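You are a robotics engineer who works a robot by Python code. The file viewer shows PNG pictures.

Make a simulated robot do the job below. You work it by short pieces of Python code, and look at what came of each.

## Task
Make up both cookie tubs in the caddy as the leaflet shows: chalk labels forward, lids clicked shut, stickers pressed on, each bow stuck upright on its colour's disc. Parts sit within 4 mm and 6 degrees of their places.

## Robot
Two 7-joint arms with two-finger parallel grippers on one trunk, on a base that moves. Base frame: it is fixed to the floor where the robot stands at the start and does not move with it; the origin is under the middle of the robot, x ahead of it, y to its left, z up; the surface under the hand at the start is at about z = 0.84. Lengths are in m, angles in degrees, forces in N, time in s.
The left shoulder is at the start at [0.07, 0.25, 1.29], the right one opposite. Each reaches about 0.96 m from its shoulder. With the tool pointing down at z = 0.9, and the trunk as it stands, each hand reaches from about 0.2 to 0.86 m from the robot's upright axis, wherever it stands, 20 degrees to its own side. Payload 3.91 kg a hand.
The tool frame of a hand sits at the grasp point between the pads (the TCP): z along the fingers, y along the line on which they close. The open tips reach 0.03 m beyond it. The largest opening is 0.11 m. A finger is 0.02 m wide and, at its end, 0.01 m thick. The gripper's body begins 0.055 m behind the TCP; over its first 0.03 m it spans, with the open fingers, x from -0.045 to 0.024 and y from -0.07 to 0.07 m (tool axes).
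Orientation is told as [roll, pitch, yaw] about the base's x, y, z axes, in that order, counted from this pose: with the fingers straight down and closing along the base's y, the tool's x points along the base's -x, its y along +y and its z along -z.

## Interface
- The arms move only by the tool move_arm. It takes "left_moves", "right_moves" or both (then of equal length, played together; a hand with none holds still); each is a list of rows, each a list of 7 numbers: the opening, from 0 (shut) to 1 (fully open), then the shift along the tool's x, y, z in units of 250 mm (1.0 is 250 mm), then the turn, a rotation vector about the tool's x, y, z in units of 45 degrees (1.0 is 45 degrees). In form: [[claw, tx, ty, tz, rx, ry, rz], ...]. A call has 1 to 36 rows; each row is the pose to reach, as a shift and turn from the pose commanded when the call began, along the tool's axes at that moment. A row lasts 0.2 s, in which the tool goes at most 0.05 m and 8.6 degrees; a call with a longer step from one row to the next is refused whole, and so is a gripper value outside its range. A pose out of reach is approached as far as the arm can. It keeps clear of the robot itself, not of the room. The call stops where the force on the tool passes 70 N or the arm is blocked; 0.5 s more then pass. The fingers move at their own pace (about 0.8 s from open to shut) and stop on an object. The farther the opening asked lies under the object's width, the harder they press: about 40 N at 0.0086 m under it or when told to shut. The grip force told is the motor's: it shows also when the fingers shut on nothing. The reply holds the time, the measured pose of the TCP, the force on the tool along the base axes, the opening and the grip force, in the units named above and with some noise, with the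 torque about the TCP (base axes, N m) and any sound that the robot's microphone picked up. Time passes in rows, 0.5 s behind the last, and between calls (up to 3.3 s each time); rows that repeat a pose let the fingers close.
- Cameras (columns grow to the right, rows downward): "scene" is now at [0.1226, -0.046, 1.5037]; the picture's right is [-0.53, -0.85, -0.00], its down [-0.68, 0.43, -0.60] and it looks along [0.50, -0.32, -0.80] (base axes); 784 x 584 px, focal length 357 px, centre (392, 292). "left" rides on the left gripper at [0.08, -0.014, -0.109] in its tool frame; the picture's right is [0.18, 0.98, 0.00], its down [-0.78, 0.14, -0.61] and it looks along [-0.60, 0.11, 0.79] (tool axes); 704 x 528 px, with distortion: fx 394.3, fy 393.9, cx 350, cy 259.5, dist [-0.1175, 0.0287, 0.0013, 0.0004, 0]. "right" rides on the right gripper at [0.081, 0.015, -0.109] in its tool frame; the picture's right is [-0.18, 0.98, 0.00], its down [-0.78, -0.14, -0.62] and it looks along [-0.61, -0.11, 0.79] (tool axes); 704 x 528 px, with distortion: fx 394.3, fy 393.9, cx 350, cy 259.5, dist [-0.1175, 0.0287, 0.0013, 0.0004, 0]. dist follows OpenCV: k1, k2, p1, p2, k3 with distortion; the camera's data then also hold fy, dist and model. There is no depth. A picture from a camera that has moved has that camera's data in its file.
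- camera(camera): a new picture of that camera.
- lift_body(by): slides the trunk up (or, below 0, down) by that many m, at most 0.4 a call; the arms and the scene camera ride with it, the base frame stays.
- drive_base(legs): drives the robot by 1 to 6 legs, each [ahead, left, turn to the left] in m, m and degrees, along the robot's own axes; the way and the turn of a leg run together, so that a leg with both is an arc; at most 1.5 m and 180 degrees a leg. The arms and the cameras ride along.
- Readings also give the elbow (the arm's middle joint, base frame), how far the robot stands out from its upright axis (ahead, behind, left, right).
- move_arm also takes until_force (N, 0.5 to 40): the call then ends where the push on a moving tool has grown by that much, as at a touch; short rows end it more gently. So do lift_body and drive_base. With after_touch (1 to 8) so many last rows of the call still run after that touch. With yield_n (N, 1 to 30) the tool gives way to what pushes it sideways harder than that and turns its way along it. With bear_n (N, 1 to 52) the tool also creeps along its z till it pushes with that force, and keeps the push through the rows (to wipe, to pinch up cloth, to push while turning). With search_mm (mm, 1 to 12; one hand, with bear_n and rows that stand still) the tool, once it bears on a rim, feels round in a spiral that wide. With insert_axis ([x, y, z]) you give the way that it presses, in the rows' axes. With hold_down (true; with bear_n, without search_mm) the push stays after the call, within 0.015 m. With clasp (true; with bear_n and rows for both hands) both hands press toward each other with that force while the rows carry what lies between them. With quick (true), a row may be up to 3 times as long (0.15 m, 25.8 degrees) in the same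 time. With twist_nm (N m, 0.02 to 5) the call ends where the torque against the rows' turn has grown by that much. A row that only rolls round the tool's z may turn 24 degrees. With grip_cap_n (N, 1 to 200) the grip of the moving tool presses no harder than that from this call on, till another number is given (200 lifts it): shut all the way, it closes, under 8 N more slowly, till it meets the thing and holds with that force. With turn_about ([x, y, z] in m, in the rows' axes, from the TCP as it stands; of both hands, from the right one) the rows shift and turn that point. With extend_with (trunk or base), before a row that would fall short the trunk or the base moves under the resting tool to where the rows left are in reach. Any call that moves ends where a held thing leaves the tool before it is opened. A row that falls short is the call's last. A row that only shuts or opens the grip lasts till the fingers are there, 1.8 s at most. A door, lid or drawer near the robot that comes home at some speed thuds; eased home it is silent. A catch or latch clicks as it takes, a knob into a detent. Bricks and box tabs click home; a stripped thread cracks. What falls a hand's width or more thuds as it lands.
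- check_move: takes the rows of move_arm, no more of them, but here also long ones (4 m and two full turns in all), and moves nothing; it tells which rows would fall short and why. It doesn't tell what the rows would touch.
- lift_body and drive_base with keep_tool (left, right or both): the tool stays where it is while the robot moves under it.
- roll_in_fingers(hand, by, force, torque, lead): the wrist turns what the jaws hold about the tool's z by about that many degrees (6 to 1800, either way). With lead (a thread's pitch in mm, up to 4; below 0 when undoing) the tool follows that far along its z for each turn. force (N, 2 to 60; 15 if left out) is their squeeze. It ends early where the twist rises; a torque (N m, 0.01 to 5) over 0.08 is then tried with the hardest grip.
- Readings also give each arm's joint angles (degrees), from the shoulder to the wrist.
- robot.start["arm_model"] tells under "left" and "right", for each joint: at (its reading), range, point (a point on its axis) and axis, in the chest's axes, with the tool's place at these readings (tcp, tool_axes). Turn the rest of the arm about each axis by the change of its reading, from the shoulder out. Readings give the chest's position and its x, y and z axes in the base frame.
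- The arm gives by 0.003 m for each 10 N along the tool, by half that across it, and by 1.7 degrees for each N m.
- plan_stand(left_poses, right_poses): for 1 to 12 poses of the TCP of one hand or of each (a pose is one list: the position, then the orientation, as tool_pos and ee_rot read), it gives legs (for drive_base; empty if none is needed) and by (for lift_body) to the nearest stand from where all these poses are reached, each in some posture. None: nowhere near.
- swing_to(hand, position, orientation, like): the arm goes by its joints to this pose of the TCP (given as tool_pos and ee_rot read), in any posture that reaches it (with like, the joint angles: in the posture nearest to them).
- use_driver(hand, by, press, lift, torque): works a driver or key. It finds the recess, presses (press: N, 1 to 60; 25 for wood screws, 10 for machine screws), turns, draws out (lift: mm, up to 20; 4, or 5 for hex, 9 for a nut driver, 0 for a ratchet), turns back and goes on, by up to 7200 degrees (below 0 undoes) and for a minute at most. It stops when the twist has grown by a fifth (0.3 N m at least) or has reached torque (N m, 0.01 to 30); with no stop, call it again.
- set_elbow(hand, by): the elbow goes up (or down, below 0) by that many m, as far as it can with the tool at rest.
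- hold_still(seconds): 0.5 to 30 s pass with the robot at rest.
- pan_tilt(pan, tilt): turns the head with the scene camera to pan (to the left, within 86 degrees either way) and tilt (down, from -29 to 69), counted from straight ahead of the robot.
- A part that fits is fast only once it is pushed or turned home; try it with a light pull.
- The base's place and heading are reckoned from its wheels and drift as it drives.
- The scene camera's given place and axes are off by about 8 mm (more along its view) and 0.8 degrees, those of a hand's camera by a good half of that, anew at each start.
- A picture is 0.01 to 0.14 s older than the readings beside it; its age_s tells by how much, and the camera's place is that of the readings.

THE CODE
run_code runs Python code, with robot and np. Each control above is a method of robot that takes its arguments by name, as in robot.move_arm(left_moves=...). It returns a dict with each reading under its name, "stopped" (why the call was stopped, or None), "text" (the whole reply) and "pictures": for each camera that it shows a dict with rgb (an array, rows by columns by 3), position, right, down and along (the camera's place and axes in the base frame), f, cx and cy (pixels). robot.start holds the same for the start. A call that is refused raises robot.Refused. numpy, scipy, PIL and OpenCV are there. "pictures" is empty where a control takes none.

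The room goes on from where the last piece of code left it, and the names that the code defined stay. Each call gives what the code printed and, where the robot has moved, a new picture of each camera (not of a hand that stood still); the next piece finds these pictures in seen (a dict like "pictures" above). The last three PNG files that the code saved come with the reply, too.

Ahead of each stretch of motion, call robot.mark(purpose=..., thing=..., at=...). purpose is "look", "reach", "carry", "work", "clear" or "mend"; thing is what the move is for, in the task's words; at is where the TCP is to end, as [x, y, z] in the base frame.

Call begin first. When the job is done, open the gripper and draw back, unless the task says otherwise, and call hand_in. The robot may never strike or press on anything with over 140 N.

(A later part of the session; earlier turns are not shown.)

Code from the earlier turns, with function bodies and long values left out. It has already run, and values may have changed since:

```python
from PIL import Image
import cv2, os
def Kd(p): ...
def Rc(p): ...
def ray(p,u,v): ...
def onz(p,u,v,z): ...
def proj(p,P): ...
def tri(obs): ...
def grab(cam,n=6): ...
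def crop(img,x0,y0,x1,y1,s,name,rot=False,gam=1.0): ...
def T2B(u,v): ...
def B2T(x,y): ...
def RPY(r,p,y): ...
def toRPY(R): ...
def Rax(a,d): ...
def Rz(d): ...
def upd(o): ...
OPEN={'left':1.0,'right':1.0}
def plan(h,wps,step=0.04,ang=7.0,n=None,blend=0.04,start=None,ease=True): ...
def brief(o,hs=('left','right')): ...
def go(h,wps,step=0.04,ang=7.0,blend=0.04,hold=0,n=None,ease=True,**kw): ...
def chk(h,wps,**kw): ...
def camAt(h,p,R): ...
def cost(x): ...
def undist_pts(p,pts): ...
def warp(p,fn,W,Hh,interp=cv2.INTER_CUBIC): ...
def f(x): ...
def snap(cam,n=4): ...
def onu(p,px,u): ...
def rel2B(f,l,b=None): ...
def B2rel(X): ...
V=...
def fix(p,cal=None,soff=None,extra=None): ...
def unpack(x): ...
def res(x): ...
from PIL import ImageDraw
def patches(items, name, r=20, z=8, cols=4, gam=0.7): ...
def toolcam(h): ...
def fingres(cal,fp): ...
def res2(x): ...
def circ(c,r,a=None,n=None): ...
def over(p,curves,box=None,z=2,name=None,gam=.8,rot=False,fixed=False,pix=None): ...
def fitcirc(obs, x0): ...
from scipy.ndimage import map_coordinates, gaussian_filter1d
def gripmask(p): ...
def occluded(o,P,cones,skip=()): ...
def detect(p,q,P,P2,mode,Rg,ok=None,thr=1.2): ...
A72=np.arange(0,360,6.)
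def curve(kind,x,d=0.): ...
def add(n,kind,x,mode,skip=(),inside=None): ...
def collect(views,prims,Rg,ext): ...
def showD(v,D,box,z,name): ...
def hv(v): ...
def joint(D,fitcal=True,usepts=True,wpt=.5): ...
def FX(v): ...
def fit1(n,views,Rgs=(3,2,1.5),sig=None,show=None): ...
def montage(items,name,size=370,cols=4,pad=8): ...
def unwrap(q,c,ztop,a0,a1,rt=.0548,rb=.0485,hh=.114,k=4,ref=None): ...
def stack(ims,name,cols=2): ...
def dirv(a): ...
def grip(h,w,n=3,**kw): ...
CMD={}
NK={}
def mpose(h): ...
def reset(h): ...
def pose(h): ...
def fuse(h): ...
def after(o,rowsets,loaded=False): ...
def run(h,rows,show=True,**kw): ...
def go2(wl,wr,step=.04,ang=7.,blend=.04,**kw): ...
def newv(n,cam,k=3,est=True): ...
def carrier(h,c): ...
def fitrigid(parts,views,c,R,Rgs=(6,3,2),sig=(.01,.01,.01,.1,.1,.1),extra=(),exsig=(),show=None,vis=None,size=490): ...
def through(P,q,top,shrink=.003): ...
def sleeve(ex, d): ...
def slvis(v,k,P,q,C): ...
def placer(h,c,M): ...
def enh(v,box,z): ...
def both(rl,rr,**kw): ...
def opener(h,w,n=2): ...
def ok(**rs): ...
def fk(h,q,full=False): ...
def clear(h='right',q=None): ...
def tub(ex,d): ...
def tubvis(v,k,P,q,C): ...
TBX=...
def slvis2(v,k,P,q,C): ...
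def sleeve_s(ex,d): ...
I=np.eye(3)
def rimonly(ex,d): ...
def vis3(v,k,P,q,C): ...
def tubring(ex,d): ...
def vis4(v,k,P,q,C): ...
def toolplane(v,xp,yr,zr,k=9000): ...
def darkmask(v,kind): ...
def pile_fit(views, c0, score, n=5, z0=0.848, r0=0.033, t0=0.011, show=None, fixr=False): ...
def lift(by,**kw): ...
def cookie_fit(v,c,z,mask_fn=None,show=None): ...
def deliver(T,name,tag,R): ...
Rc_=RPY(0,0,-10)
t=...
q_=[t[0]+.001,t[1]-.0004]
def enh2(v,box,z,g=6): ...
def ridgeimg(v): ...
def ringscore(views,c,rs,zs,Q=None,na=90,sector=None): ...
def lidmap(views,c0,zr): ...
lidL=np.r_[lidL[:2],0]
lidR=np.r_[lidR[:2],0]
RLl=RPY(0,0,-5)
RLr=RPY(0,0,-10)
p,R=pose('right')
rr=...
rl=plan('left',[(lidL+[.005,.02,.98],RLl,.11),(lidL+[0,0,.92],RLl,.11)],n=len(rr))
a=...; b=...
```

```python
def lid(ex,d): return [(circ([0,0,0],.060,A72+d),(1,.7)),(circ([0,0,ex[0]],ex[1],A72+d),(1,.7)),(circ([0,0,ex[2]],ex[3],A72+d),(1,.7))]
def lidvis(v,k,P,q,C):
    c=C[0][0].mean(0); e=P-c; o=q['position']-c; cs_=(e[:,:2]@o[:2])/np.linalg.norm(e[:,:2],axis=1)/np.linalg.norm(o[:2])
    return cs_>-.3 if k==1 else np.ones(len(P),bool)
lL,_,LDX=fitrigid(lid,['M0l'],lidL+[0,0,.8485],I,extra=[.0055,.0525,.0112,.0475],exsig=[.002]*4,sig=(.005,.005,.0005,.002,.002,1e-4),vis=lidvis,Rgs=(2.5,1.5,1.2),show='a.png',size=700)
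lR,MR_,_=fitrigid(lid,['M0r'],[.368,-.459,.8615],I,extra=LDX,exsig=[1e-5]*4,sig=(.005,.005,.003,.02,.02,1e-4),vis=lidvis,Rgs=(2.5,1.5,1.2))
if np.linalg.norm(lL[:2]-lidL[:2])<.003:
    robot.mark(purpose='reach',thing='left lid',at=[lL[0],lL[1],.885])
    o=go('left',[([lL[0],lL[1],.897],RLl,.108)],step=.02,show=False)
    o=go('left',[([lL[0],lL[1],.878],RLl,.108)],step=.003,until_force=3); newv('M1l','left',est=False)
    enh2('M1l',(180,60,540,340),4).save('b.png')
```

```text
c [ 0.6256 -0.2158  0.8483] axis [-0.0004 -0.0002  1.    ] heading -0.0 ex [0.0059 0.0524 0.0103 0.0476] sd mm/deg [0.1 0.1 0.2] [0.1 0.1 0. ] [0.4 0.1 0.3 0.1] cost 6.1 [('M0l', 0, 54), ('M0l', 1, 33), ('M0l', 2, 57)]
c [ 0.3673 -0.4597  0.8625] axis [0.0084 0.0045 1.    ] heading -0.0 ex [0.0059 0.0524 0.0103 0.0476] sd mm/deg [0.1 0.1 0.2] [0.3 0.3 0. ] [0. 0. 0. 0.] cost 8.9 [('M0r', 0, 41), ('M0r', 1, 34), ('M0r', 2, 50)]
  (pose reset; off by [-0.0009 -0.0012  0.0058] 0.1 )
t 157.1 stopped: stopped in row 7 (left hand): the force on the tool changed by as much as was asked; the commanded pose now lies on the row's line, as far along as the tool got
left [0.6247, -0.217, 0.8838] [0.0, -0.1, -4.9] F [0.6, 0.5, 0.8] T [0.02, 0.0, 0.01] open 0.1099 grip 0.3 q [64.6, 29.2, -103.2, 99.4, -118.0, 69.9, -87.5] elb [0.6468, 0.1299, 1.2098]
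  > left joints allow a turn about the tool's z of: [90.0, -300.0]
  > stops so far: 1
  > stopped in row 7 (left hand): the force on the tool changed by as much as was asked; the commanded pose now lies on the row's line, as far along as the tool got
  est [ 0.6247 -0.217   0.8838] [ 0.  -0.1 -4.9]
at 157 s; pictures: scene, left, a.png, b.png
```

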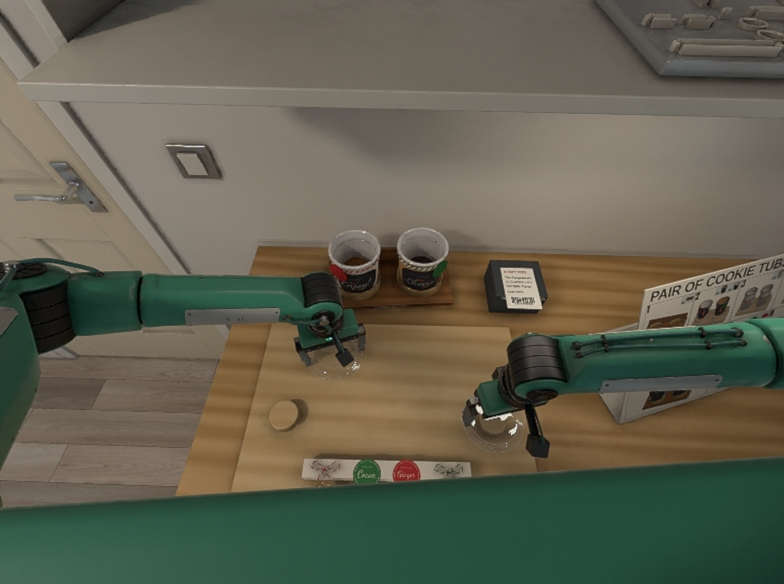

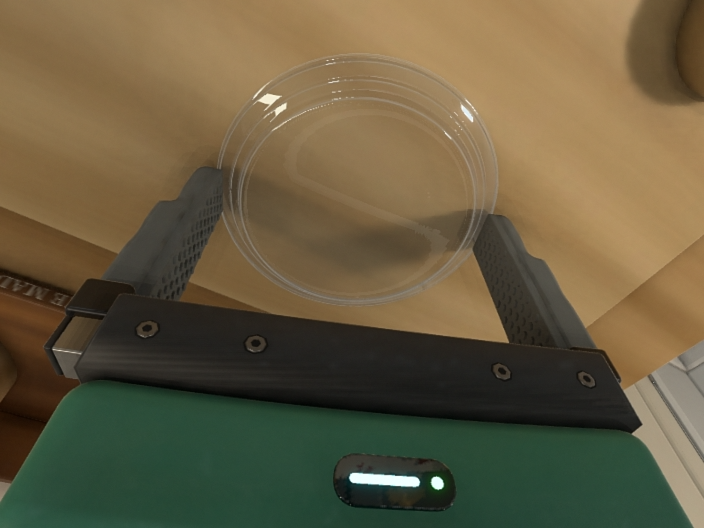

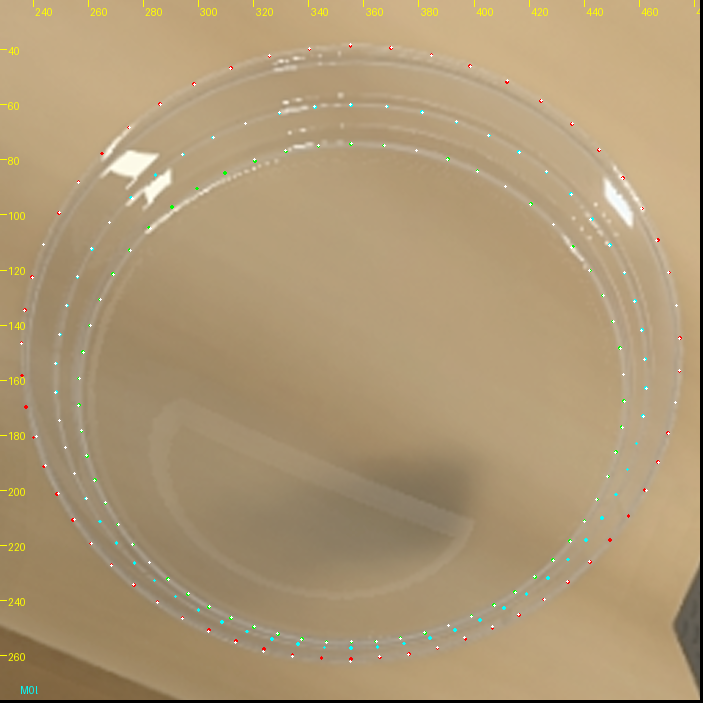

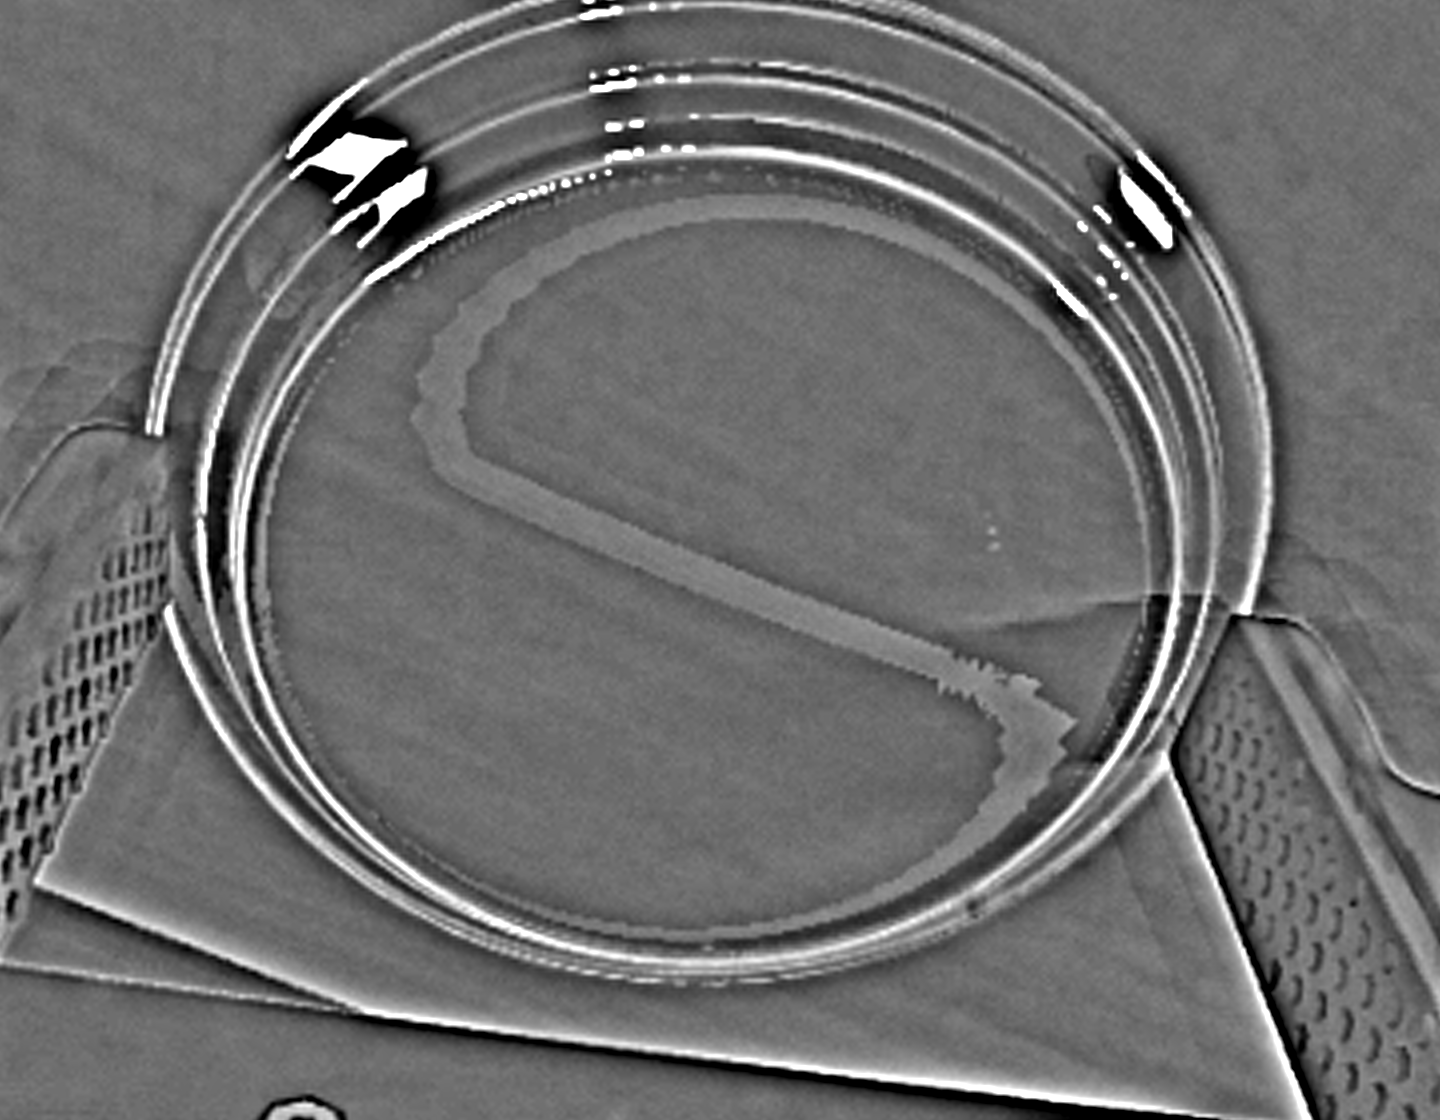

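```python
o=run('left',[[1,0,0,-.0004/.25,0,0,0],[0,0,0,-.0004/.25,0,0,0]],grip_cap_n=18)
o=grip('left',0,1); newv('M2l','left')
a=enh2('M2l',(180,30,540,340),2)
if o['left_opening']>.08:
    p,R=pose('left'); robot.mark(purpose='carry',thing='left lid',at=[.795,-.331,1.012])
    o=go('left',[(p+[.002,-.001,.025],R),(p+[.02,-.014,.06],R)],step=.025,blend=.015); newv('M3l','left',5)
    stack([a,enh2('M3l',(180,30,540,340),2)],'a.png')
```

```text
t 158.6 stopped: None
left [0.6263, -0.2165, 0.885] [0.0, 0.1, -5.0] F [-1.9, 1.0, 4.6] T [0.07, -0.01, 0.02] open 0.0977 grip 15.1 q [64.7, 29.3, -103.1, 99.5, -117.7, 70.0, -87.6] elb [0.6477, 0.1281, 1.2135]
  > left joints allow a turn about the tool's z of: [90.0, -300.0]
  > stops so far: 1
  est [ 0.6247 -0.217   0.8842] [ 0.  -0.1 -4.9]
t 158.8 stopped: None
left [0.6263, -0.2165, 0.885] [0.0, 0.1, -5.0] F [-0.7, -0.1, 5.5] T [0.15, -0.04, 0.01] open 0.0977 grip 15.0 q [64.7, 29.3, -103.1, 99.5, -117.7, 70.0, -87.6] elb [0.6494, 0.1286, 1.2134]
  > left joints allow a turn about the tool's z of: [90.0, -300.0]
  > stops so far: 1
  est [ 0.6247 -0.217   0.8842] [ 0.  -0.1 -4.9]
t 160.2 stopped: None
left [0.6447, -0.2295, 0.9446] [0.1, 0.1, -5.0] F [-0.2, 0.0, 0.6] T [-0.07, 0.03, 0.05] open 0.0977 grip 15.4 q [69.6, 29.5, -100.1, 101.4, -112.2, 74.6, -88.9] elb [0.6619, 0.1234, 1.2425]
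  > left joints allow a turn about the tool's z of: [90.0, -300.0]
  > stops so far: 1
  est [ 0.6447 -0.2302  0.9444] [ 0.1 -0.  -5. ]
at 160 s; pictures: scene, left, a.png
```

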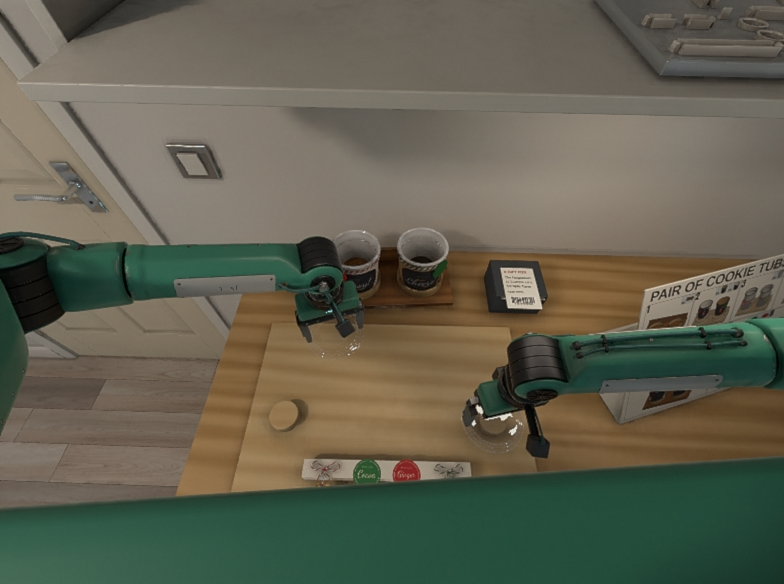

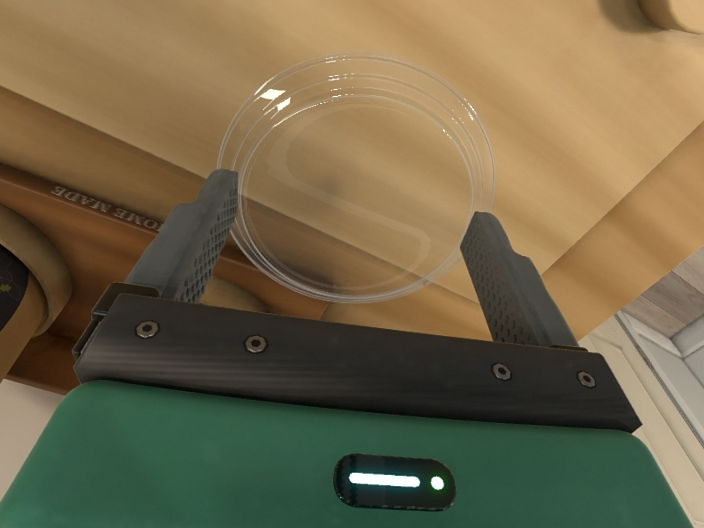

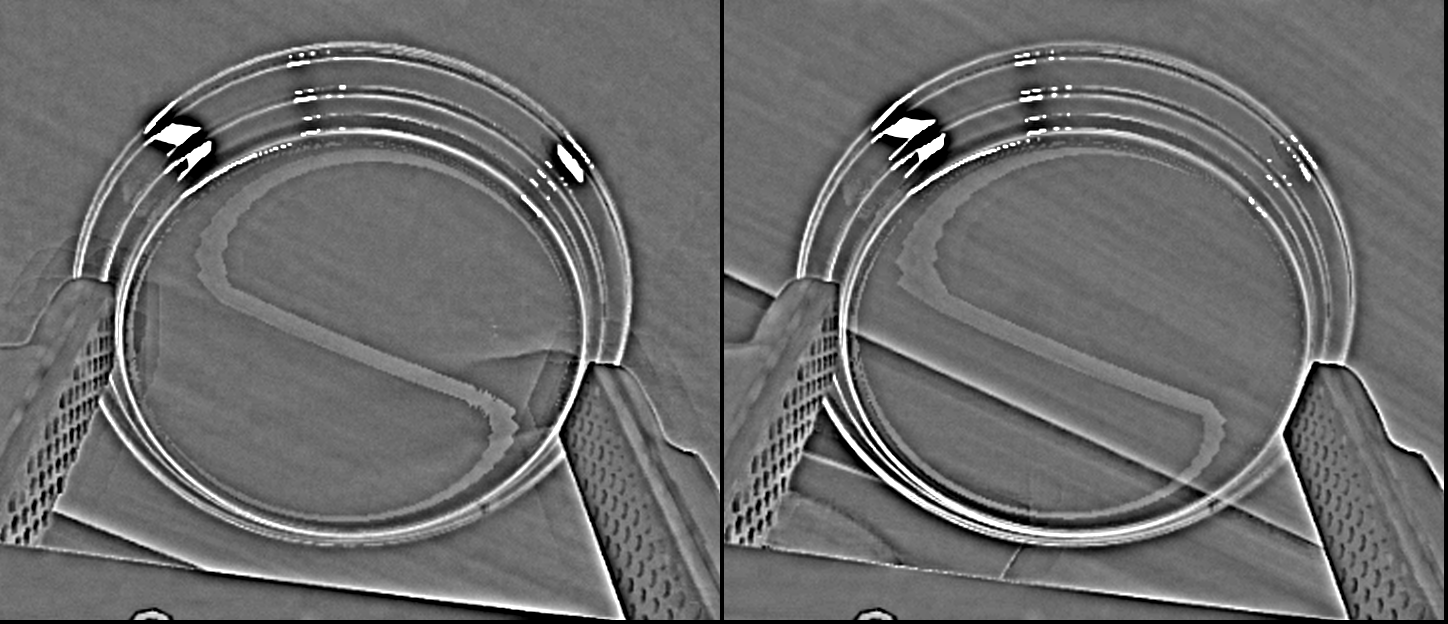

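```python
p,R=pose('left')
lc,lM,_=fitrigid(lid,['M3l'],p+[0,0,-.0362],I,extra=LDX,exsig=[1e-5]*4,sig=(.005,.005,.003,.05,.05,1e-4),vis=lidvis,Rgs=(3,2,1.2))
print('lid in tool',R.T@(lc-p),R.T@lM[:,2])
LIDT=(R.T@(lc-p),R.T@lM)
TLp=np.array([.7948,-.3312,0]); pl=placer('left',lc,lM)
w=[pl([.685,-.257,1.0],I),pl(TLp+[0,0,1.005],I),pl(TLp+[0,0,.992],I)]
if ok(left=plan('left',w,blend=.02)):
    o=go('left',w,blend=.02); print(clear('left')); newv('M4l','left',5)
    p,R=pose('left')
    lc,lM,_=fitrigid(lid,['M4l'],p+R@LIDT[0],R@LIDT[1],extra=LDX,exsig=[1e-5]*4,sig=(.001,.001,.001,.01,.01,1e-4),vis=lidvis,Rgs=(1.5,1.2))
    def visT(v,k,P,q,C):
        if k==2: return np.zeros(len(P),bool)
        if k==0: return np.zeros(len(P),bool)
        return tubvis(v,k,P,q,C)
    tL,_,_=fitrigid(tub,['M4l'],TLp+[0,0,.981],I,extra=TBX,exsig=[1e-5]*7,sig=(.01,.01,.001,.002,.002,1e-4),vis=visT,Rgs=(5,3,2),show='a.png',size=900)
```

```text
c [ 0.6451 -0.2302  0.9064] axis [-0.0093 -0.0002  1.    ] heading -0.0 ex [0.0059 0.0524 0.0103 0.0476] sd mm/deg [0.1 0.1 0.2] [0.2 0.2 0. ] [0. 0. 0. 0.] cost 9.8 [('M3l', 0, 43), ('M3l', 1, 26), ('M3l', 2, 48)]
lid in tool [-0.0004  0.0001  0.038 ] [ 0.0092 -0.0002 -1.    ]
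{'left': 8} every row is in reach
t 163.0 stopped: None
left [0.7957, -0.3306, 1.0313] [0.2, 0.5, -4.9] F [0.0, 0.1, 0.3] T [0.0, -0.04, 0.0] open 0.0977 grip 14.6 q [78.0, 14.5, -92.5, 68.2, -98.6, 80.8, -110.8] elb [0.6753, 0.0136, 1.2897]
  > left joints allow a turn about the tool's z of: [60.0, -290.0]
  > stops so far: 1
  est [ 0.7951 -0.331   1.0304] [ 0.1  0.5 -4.9]
(np.float64(0.556), np.float64(0.112))
c [ 0.7951 -0.3309  0.9927] axis [0.0054 0.0033 1.    ] heading 0.0 ex [0.0059 0.0524 0.0103 0.0476] sd mm/deg [0.1 0.1 0.2] [0.2 0.2 0. ] [0. 0. 0. 0.] cost 12.0 [('M4l', 0, 35), ('M4l', 1, 24), ('M4l', 2, 44)]
c [ 0.795  -0.3323  0.9803] axis [-0.0012 -0.0002  1.    ] heading -0.0 ex [-0.0009  0.0578  0.0502 -0.124   0.042  -0.0018  0.0524] sd mm/deg [0.1 0.1 0.2] [0.1 0.1 0. ] [0. 0. 0. 0. 0. 0. 0.] cost 14.4 [('M4l', 1, 41), ('M4l', 3, 22)]
at 163 s; pictures: scene, left, a.png
```

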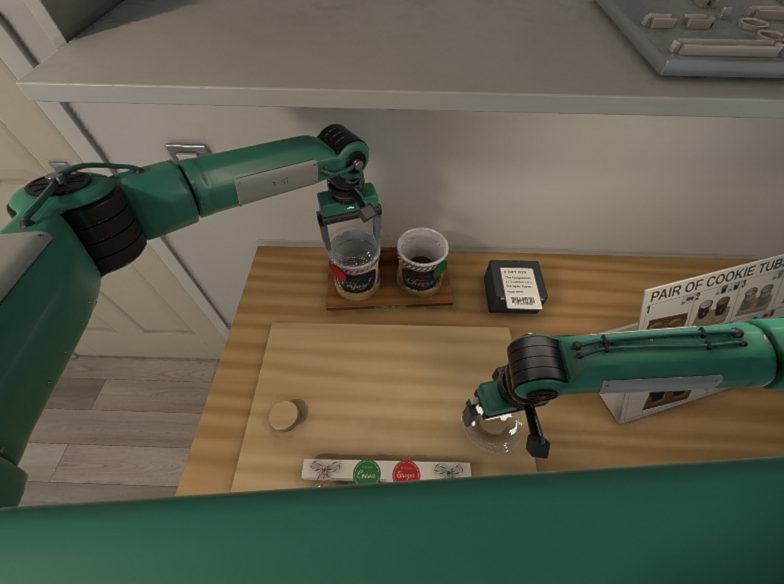

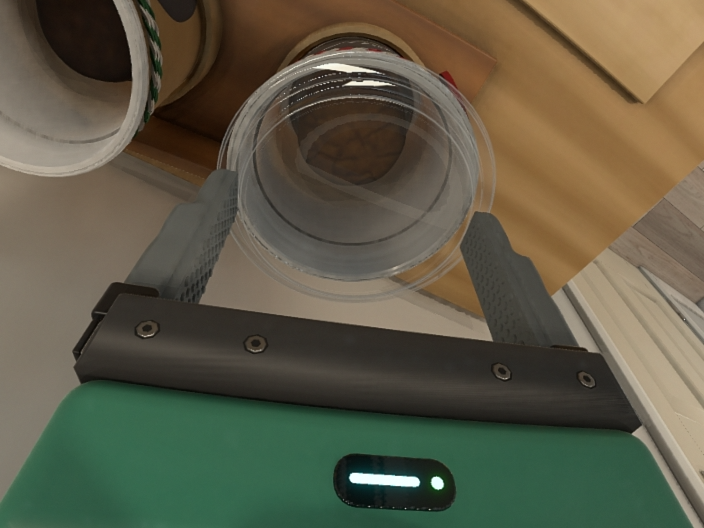

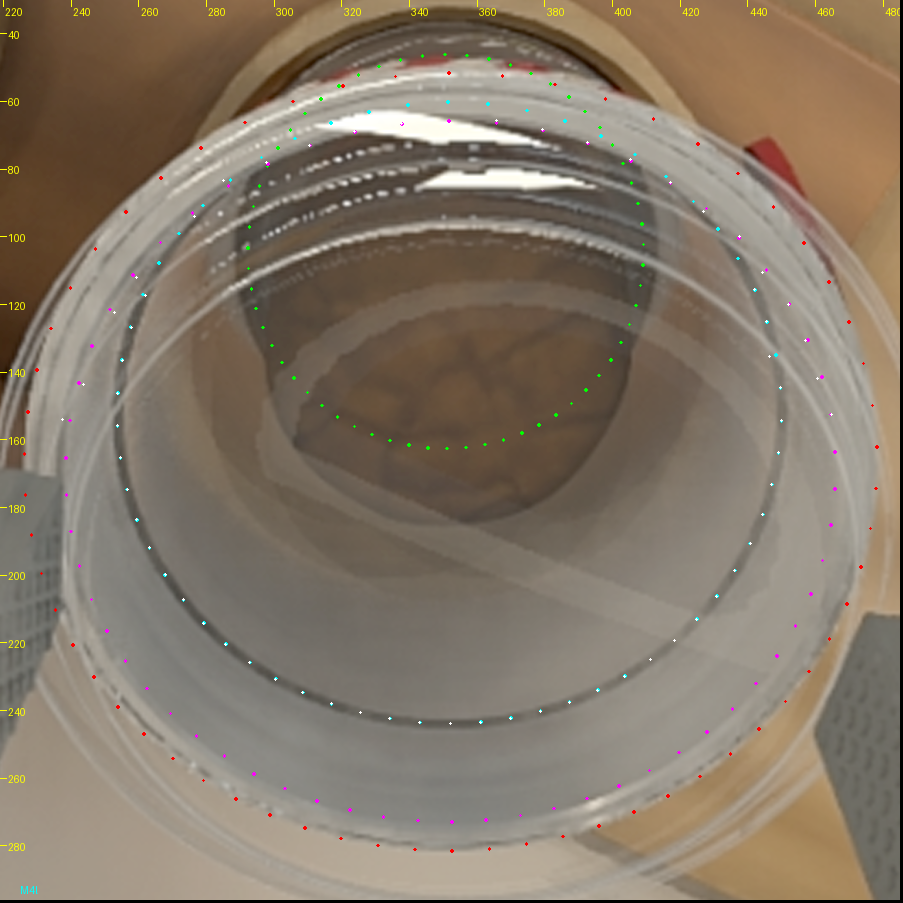

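```python
p,R=pose('left'); Rp=RPY(.1,.25,-5); q_=np.r_[tL[:2]-(lc-p)[:2]*0+[-.0003,0],0]
robot.mark(purpose='carry',thing='left lid',at=(q_+[0,0,1.016]).tolist())
o=go('left',[(q_+[0,0,1.026],Rp),(q_+[0,0,1.008],Rp)],step=.003,blend=.002,until_force=4)
print(o['text'].split('\n')[-1])
if 'click' not in o['text']:
    robot.mark(purpose='work',thing='left lid',at=(q_+[0,0,1.012]).tolist())
    o=run('left',[[0,0,0,k*.0015/.25,0,0,0] for k in range(1,11)],until_force=30)
newv('M5l','left',4,est=False); newv('M5s','scene')
```

```text
(pose reset; off by [ 0.0008 -0.0006  0.0085] 0.2 )
t 165.1 stopped: stopped in row 8 (left hand): the force on the tool changed by as much as was asked; the commanded pose now lies on the row's line, as far along as the tool got
left [0.7955, -0.3329, 1.0165] [0.2, 0.1, -4.9] F [-0.2, -1.0, -1.7] T [0.01, -0.01, -0.02] open 0.0976 grip 15.1 q [77.0, 14.0, -93.1, 67.2, -99.5, 79.4, -111.0] elb [0.6732, 0.0125, 1.2785]
  > left joints allow a turn about the tool's z of: [60.0, -290.0]
  > heard: snap
  > stops so far: 1
  > stopped in row 8 (left hand): the force on the tool changed by as much as was asked; the commanded pose now lies on the row's line, as far along as the tool got
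  est [ 0.7955 -0.3329  1.0165] [ 0.2  0.1 -4.9]
stopped in row 8 (left hand): the force on the tool changed by as much as was asked; the commanded pose now lies on the row's line, as far along as the tool got
  (pose reset; off by [-0.0017 -0.0008  0.0146] 0.3 )
t 167.3 stopped: None
left [0.7938, -0.3336, 1.0161] [0.1, -0.2, -4.9] F [0.1, 2.3, 28.3] T [0.15, 0.02, -0.03] open 0.0976 grip 14.8 q [76.8, 13.5, -93.1, 66.3, -99.7, 79.2, -111.4] elb [0.6724, 0.0103, 1.2775]
  > left joints allow a turn about the tool's z of: [60.0, -290.0]
  > stops so far: 1
  est [ 0.7938 -0.3336  1.0161] [ 0.1 -0.2 -4.9]
at 167 s; pictures: scene, left
```

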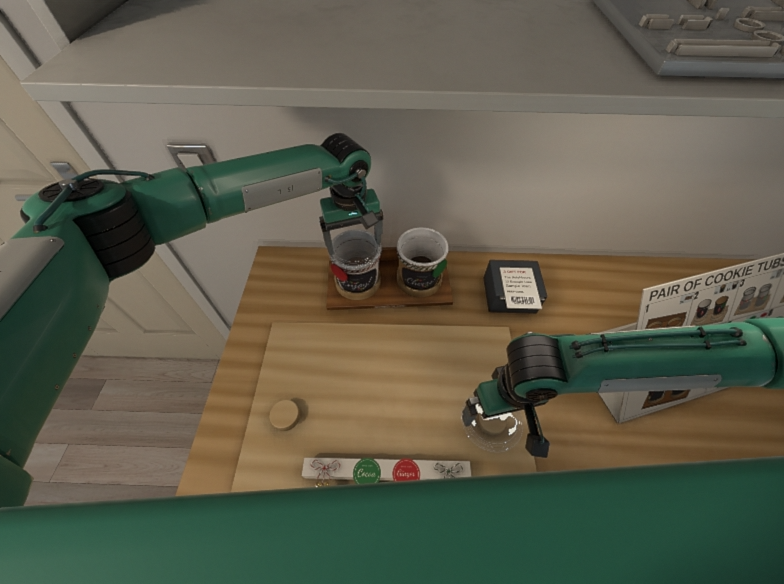

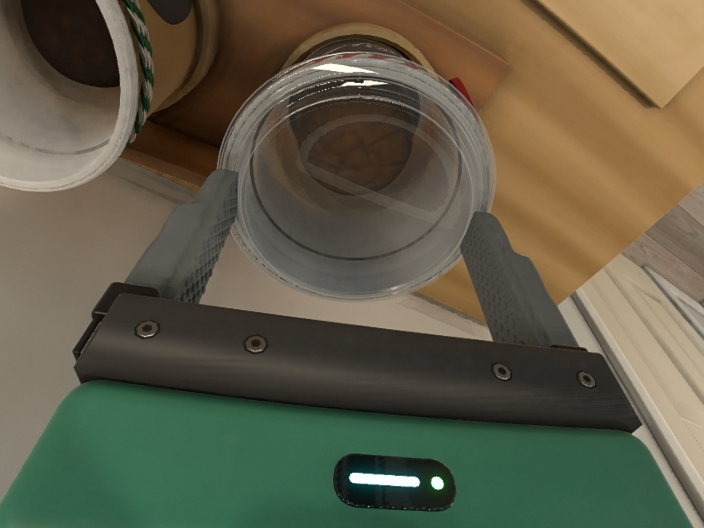

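```python
CMD['left']=(np.array([.7952,-.3329,1.0015]),RPY(.2,.1,-4.9)); NK['left']=2
p,R=pose('left'); robot.mark(purpose='work',thing='left lid',at=[.795,-.333,1.02])
o=go('left',[([p[0],p[1],1.0205],R)],step=.008,hold=3); newv('M6l','left',4)
p,R=pose('left')
fitrigid(tub,['M6l'],p+[0,0,-.0355],I,extra=TBX,exsig=[1e-5]*7,sig=(.01,.01,.005,.01,.01,1e-4),vis=visT,Rgs=(6,3,2))
stack([over(FX(v),[],(200,10,520,310),2.3,fixed=True) for v in('M5l','M6l')],'a.png')
```

```text
t 168.8 stopped: None
left [0.793, -0.3318, 1.0205] [0.0, 0.0, -4.8] F [0.3, 0.3, -1.6] T [0.02, -0.01, 0.03] open 0.0976 grip 15.4 q [77.2, 14.2, -93.0, 67.7, -99.3, 79.7, -110.7] elb [0.67, 0.0152, 1.2813]
  > left joints allow a turn about the tool's z of: [60.0, -290.0]
  > stops so far: 1
  est [ 0.7945 -0.3325  1.0205] [ 0.1  0.1 -4.9]
c [ 0.7943 -0.333   0.9855] axis [-0.0044 -0.0151  0.9999] heading -0.0 ex [-0.0009  0.0578  0.0502 -0.124   0.042  -0.0018  0.0524] sd mm/deg [0.1 0.1 0.3] [0.2 0.2 0. ] [0. 0. 0. 0. 0. 0. 0.] cost 19.9 [('M6l', 1, 41), ('M6l', 3, 22)]
at 169 s; pictures: scene, left, a.png
```

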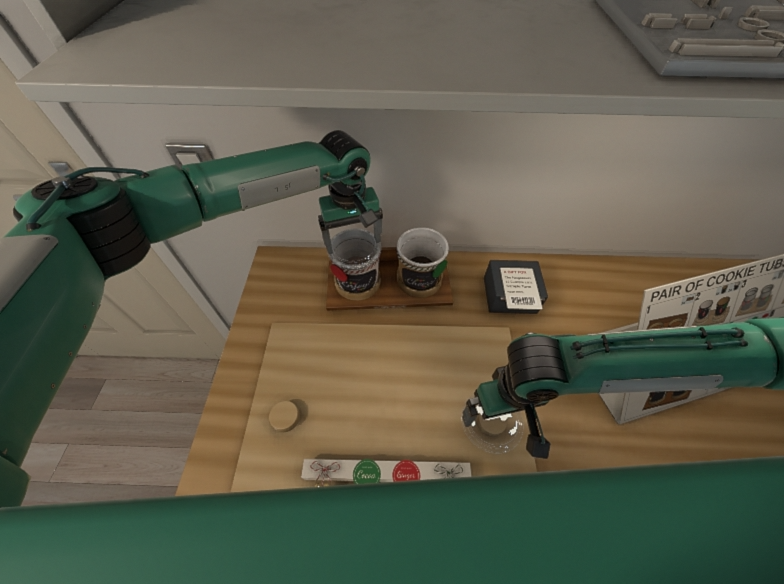

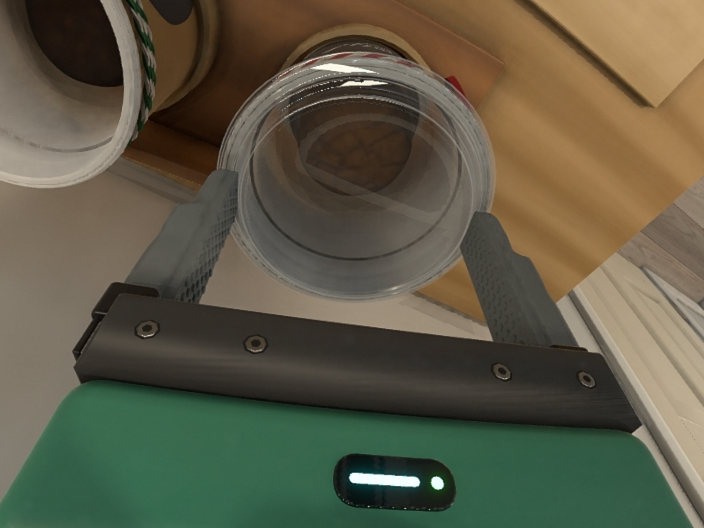

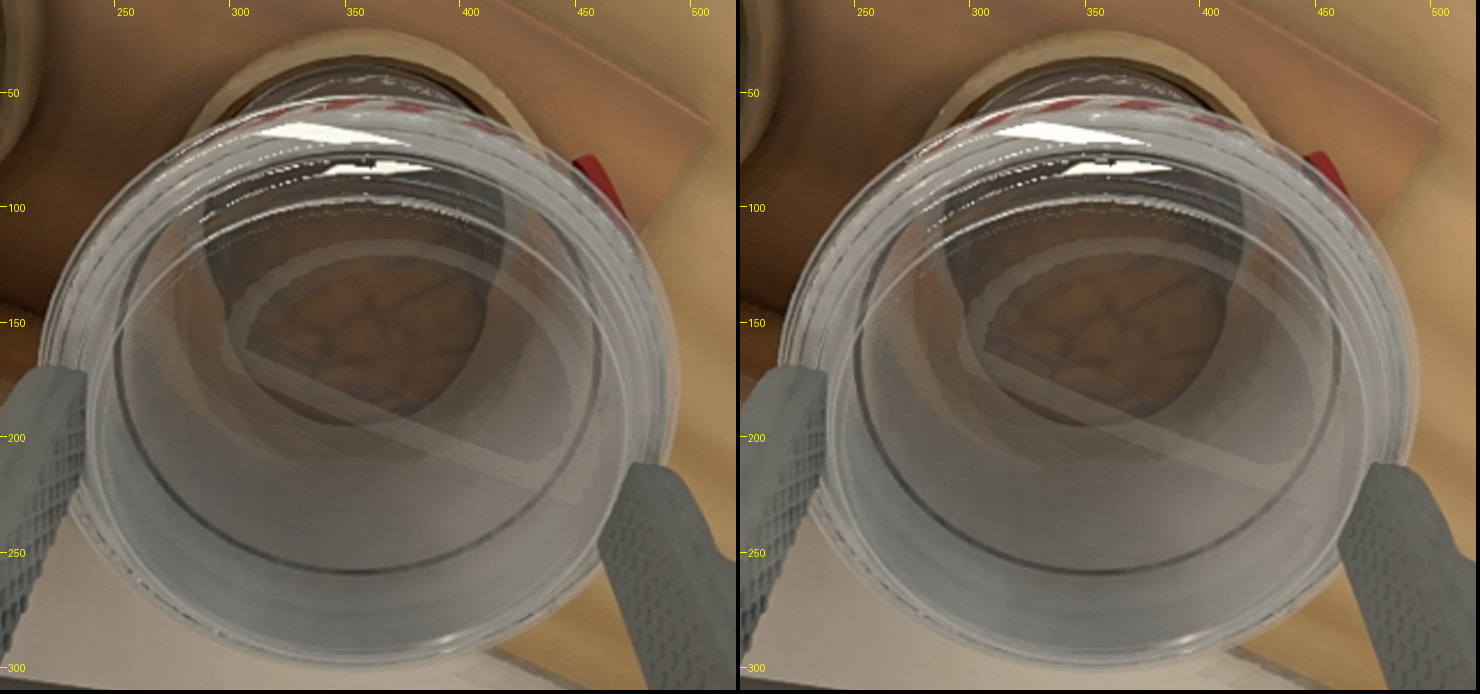

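```python
p,R=pose('left')
robot.mark(purpose='clear',thing='left lid',at=[.56,-.15,1.0])
rl=plan('left',[([.7942,-.3322,1.0155],R)],n=2); end=rl[-1]; rl+=[end]+[[1]+end[1:]]*3; OPEN['left']=1
base=pose('left')
r2=plan('left',[([.7942,-.3322,1.0155],R,.11),([.7935,-.3315,1.055],R,.11),([.70,-.24,1.045],RPY(0,0,15),.09),([.56,-.15,1.0],RPY(0,0,45),.07)],blend=.02)
rl+=r2
rr=[[1,0,0,0,0,0,0]]*(len(rl)-4)+plan('right',[([lR[0]+.0003,lR[1]+.0003,.906],RLr,.11)],n=4)
if ok(left=rl) and ok(right=rr):
    both(rl,rr)
    robot.mark(purpose='reach',thing='right lid',at=[lR[0],lR[1],.898])
    o=go('right',[([lR[0]+.0003,lR[1]+.0003,.893],RLr,.11)],step=.0025,until_force=2.5); newv('N1r','right',est=False); newv('N1s','scene')
    p,R=pose('right')
    fitrigid(lid,['N1r'],p+[0,0,-.036],I,extra=LDX,exsig=[1e-5]*4,sig=(.005,.005,.003,.05,.05,1e-4),vis=lidvis,Rgs=(4,2,1.2),show='a.png',size=700)
```

```text
{'left': 17} every row is in reach
{'right': 17} every row is in reach
t 173.5 stopped: None
left [0.5608, -0.1504, 1.0007] [0.0, 0.2, 44.7] F [-0.4, 0.4, -0.1] T [-0.01, -0.03, 0.03] open 0.0701 grip 0.0 q [66.9, 41.7, -96.0, 125.2, -116.5, 82.8, -29.9] elb [0.64, 0.2101, 1.245]
right [0.3666, -0.4598, 0.9062] [0.1, 0.0, -10.0] F [-0.1, 1.1, 0.5] T [0.0, -0.03, -0.01] open 0.1099 grip 0.1 q [53.7, 54.9, -102.9, 128.7, 45.0, -72.6, 74.1] elb [0.1985, -0.7663, 1.22]
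  > left joints allow a turn about the tool's z of: [150.0, -220.0]
  > right joints allow a turn about the tool's z of: [180.0, -270.0]
  > stops so far: 1
  est left [ 0.5602 -0.1501  1.0002] [ 0.   0.  44.9]
  est right [ 0.3673 -0.4595  0.906 ] [  0.   0. -10.]
  (pose reset; off by [-0.0004 -0.0006  0.0054] 0.1 )
t 175.3 stopped: stopped in row 6 (right hand): the force on the tool changed by as much as was asked; the commanded pose now lies on the row's line, as far along as the tool got
right [0.3672, -0.46, 0.8984] [0.1, 0.0, -10.0] F [-0.3, -0.4, -0.1] T [-0.04, -0.03, -0.01] open 0.1099 grip 0.1 q [52.9, 54.5, -103.0, 127.7, 44.3, -71.9, 74.0] elb [0.1961, -0.7663, 1.2154]
  > right joints allow a turn about the tool's z of: [180.0, -270.0]
  > stops so far: 1
  > stopped in row 6 (right hand): the force on the tool changed by as much as was asked; the commanded pose now lies on the row's line, as far along as the tool got
  est [ 0.3672 -0.46    0.8984] [  0.1   0.  -10. ]
c [ 0.3674 -0.4589  0.8612] axis [-0.0118  0.0092  0.9999] heading 0.0 ex [0.0059 0.0524 0.0103 0.0476] sd mm/deg [0.1 0.  0.1] [0.2 0.2 0. ] [0. 0. 0. 0.] cost 9.1 [('N1r', 0, 48), ('N1r', 1, 34), ('N1r', 2, 39)]
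at 175 s; pictures: scene, right, left, a.png
```

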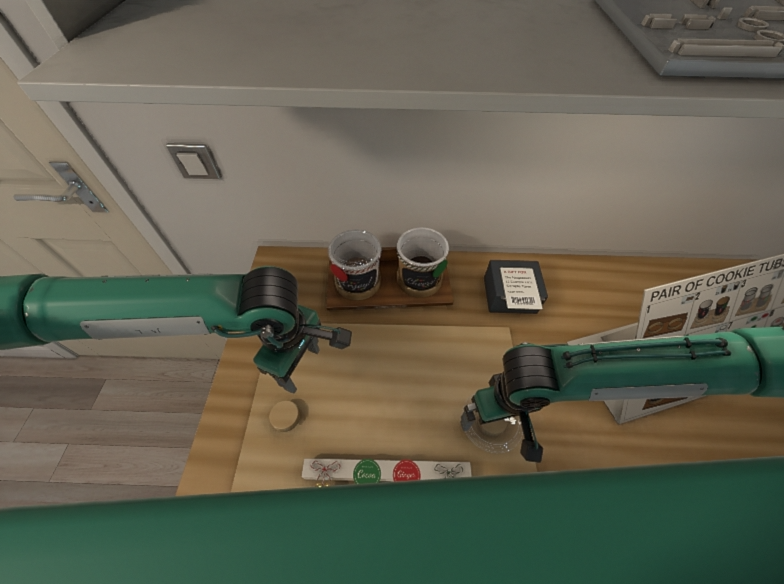

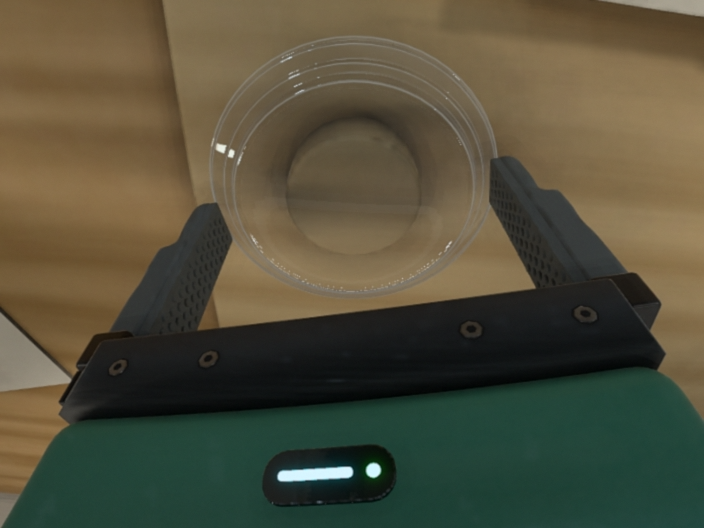

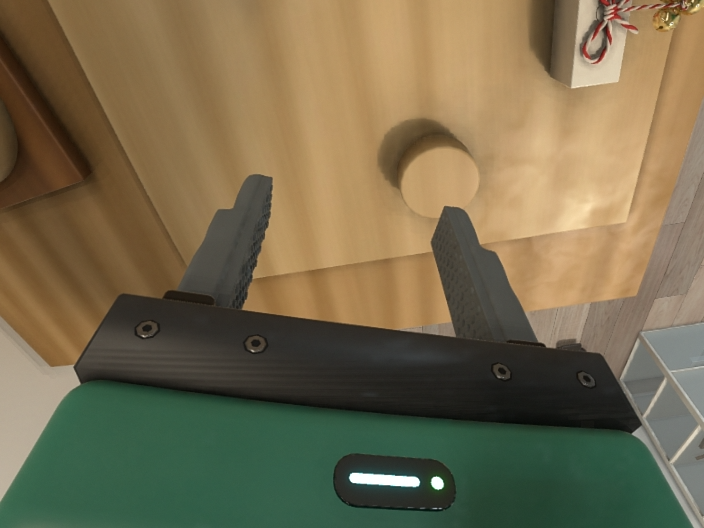

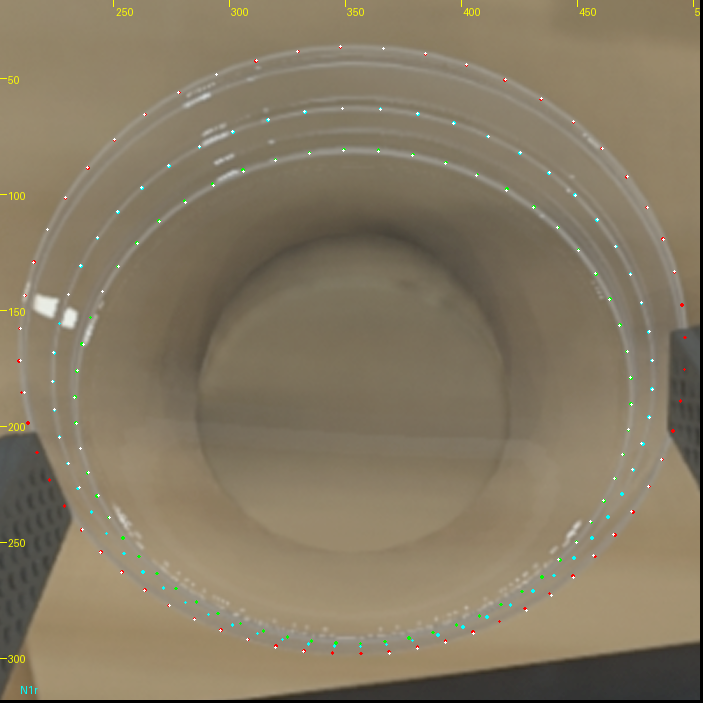

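```python
o=run('right',[[0,0,0,-.0003/.25,0,0,0]],grip_cap_n=18)
if o['right_opening']>.1: o=grip('right',0,1)
if .09<o['right_opening']<.1:
    p,R=pose('right'); TRp=np.array([.743,-.4776,0])
    robot.mark(purpose='carry',thing='right lid',at=(TRp+[0,0,1.016]).tolist())
    o=go('right',[(p+[.002,0,.025],R),(p+[.04,-.002,.055],R)],step=.025,blend=.015); newv('N2r','right',4)
    p,R=pose('right')
    lc,lM,_=fitrigid(lid,['N2r'],p+[0,0,-.038],I,extra=LDX,exsig=[1e-5]*4,sig=(.005,.005,.003,.05,.05,1e-4),vis=lidvis,Rgs=(3,2,1.2))
    print('lid in tool',R.T@(lc-p),R.T@lM[:,2]); LIDT=(R.T@(lc-p),R.T@lM)
    if o['right_opening']>.09 and lM[2,2]>.999:
        pl=placer('right',lc,lM)
        w=[pl([.61,-.471,1.0],I),pl(TRp+[0,0,1.005],I),pl(TRp+[0,0,.992],I)]
        if ok(right=plan('right',w,blend=.02)):
            o=go('right',w,blend=.02); print(clear()); newv('N4r','right',5); p,R=pose('right')
            lc,lM,_=fitrigid(lid,['N4r'],p+R@LIDT[0],R@LIDT[1],extra=LDX,exsig=[1e-5]*4,sig=(.001,.001,.001,.01,.01,1e-4),vis=lidvis,Rgs=(1.5,1.2))
            tR,_,_=fitrigid(tub,['N4r'],TRp+[0,0,.981],I,extra=TBX,exsig=[1e-5]*7,sig=(.01,.01,.001,.002,.002,1e-4),vis=visT,Rgs=(5,3,2),show='a.png',size=800)
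```

```text
t 176.5 stopped: None
right [0.3675, -0.4608, 0.9003] [0.0, 0.2, -10.0] F [-0.4, 0.7, 5.2] T [-0.04, 0.03, 0.0] open 0.0976 grip 15.9 q [53.1, 54.3, -102.9, 127.8, 44.7, -72.5, 74.0] elb [0.1969, -0.7629, 1.2172]
  > right joints allow a turn about the tool's z of: [180.0, -270.0]
  > stops so far: 1
  est [ 0.3672 -0.46    0.8987] [  0.1   0.  -10. ]
  (pose reset; off by [-0.0374  0.0028 -0.0401] 0.2 )
t 177.5 stopped: stopped in row 3 (right hand): the held thing left the tool; the commanded pose is now the measured one
right [0.3698, -0.4592, 0.9136] [0.1, 0.0, -9.8] F [1.1, 0.3, 0.7] T [0.01, -0.01, 0.04] open 0.0814 grip 0.0 q [53.7, 54.9, -101.7, 129.4, 45.9, -73.9, 73.7] elb [0.1995, -0.77, 1.2214]
  > right joints allow a turn about the tool's z of: [180.0, -270.0]
  > stops so far: 1
  > stopped in row 3 (right hand): the held thing left the tool; the commanded pose is now the measured one
  est [ 0.3698 -0.4592  0.9136] [ 0.1  0.  -9.8]
c [ 0.3696 -0.4598  0.8776] axis [0.0486 0.0292 0.9984] heading -0.0 ex [0.0059 0.0524 0.0103 0.0476] sd mm/deg [0.1 0.1 0.4] [0.7 0.3 0. ] [0. 0. 0. 0.] cost 4.0 [('N2r', 0, 5), ('N2r', 1, 9), ('N2r', 2, 3)]
lid in tool [ 0.0001 -0.0007  0.036 ] [-0.0429  0.0388 -0.9983]
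at 180 s; pictures: scene, right
```

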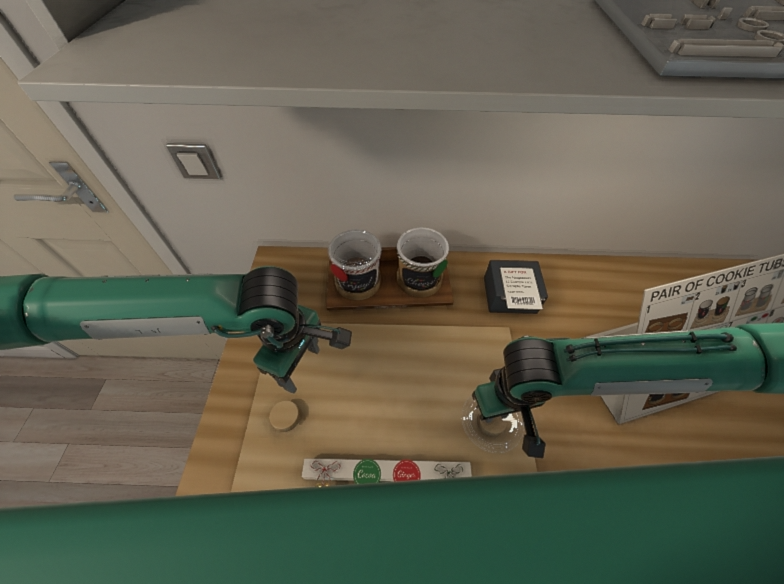

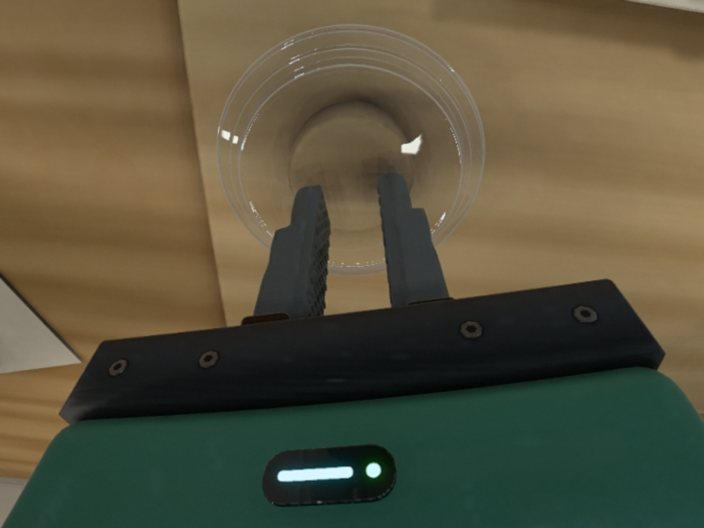

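```python
OPEN['right']=0; V['N2r']['open']=.021; V['N2r'].pop('_m',None)
lR,MR_,_=fitrigid(lid,['N2r'],[.3674,-.459,.8615],I,extra=LDX,exsig=[1e-5]*4,sig=(.005,.005,.002,.01,.01,1e-4),vis=lidvis,Rgs=(6,3,2,1.2),show='a.png',size=600)
if np.linalg.norm(lR[:2]-[.3674,-.459])<.005:
    robot.mark(purpose='mend',thing='right lid',at=[lR[0],lR[1],.898])
    p,R=pose('right')
    rows=opener('right',.11,4)+plan('right',[([lR[0],lR[1],.902],RLr,.11)],n=2)
    o=run('right',rows,show=False)
    o=go('right',[([lR[0],lR[1],.894],RLr,.11)],step=.002,until_force=2.5)
    o=run('right',[[0,0,0,.0005/.25,0,0,0]]*6,grip_cap_n=9); newv('N3r','right',est=False)
    p,R=mpose('right')
    fitrigid(lid,['N3r'],p+[0,0,-.037],I,extra=LDX,exsig=[1e-5]*4,sig=(.005,.005,.003,.05,.05,1e-4),vis=lidvis,Rgs=(4,2,1.2))
    print(V['N3r']['tp'])
```

```text
c [ 0.3675 -0.4594  0.862 ] axis [0.0046 0.0084 1.    ] heading -0.0 ex [0.0059 0.0524 0.0103 0.0476] sd mm/deg [0.1 0.  0.2] [0.2 0.3 0. ] [0. 0. 0. 0.] cost 6.6 [('N2r', 0, 36), ('N2r', 1, 34), ('N2r', 2, 35)]
  (pose reset; off by [-0.0005 -0.0009  0.0041] 0.1 )
t 185.1 stopped: stopped in row 5 (right hand): the force on the tool changed by as much as was asked; the commanded pose now lies on the row's line, as far along as the tool got
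right [0.367, -0.4603, 0.8981] [0.0, 0.1, -10.1] F [-0.4, -0.8, -0.5] T [0.01, 0.01, 0.0] open 0.1101 grip 0.1 q [51.8, 54.5, -101.7, 127.6, 44.3, -72.7, 73.5] elb [0.1964, -0.7657, 1.2144]
  > right joints allow a turn about the tool's z of: [180.0, -270.0]
  > stops so far: 1
  > stopped in row 5 (right hand): the force on the tool changed by as much as was asked; the commanded pose now lies on the row's line, as far along as the tool got
  est [ 0.367  -0.4603  0.8981] [  0.    0.1 -10.1]
t 187.7 stopped: None
right [0.3683, -0.4593, 0.9013] [0.1, 0.1, -10.0] F [-0.5, -0.2, 7.5] T [-0.06, 0.04, 0.0] open 0.0975 grip 8.4 q [51.9, 54.5, -101.5, 127.7, 44.6, -72.8, 73.3] elb [0.1949, -0.7664, 1.2123]
  > right joints allow a turn about the tool's z of: [180.0, -270.0]
  > stops so far: 1
  est [ 0.367  -0.4603  0.8976] [  0.    0.1 -10.1]
c [ 0.3674 -0.4603  0.8646] axis [-0.0393 -0.0305  0.9988] heading -0.0 ex [0.0059 0.0524 0.0103 0.0476] sd mm/deg [0.1 0.1 0.2] [0.3 0.2 0. ] [0. 0. 0. 0.] cost 13.9 [('N3r', 0, 23), ('N3r', 1, 22), ('N3r', 2, 27)]
[ 0.367  -0.4603  0.8976]
at 188 s; pictures: scene, right, a.png
```

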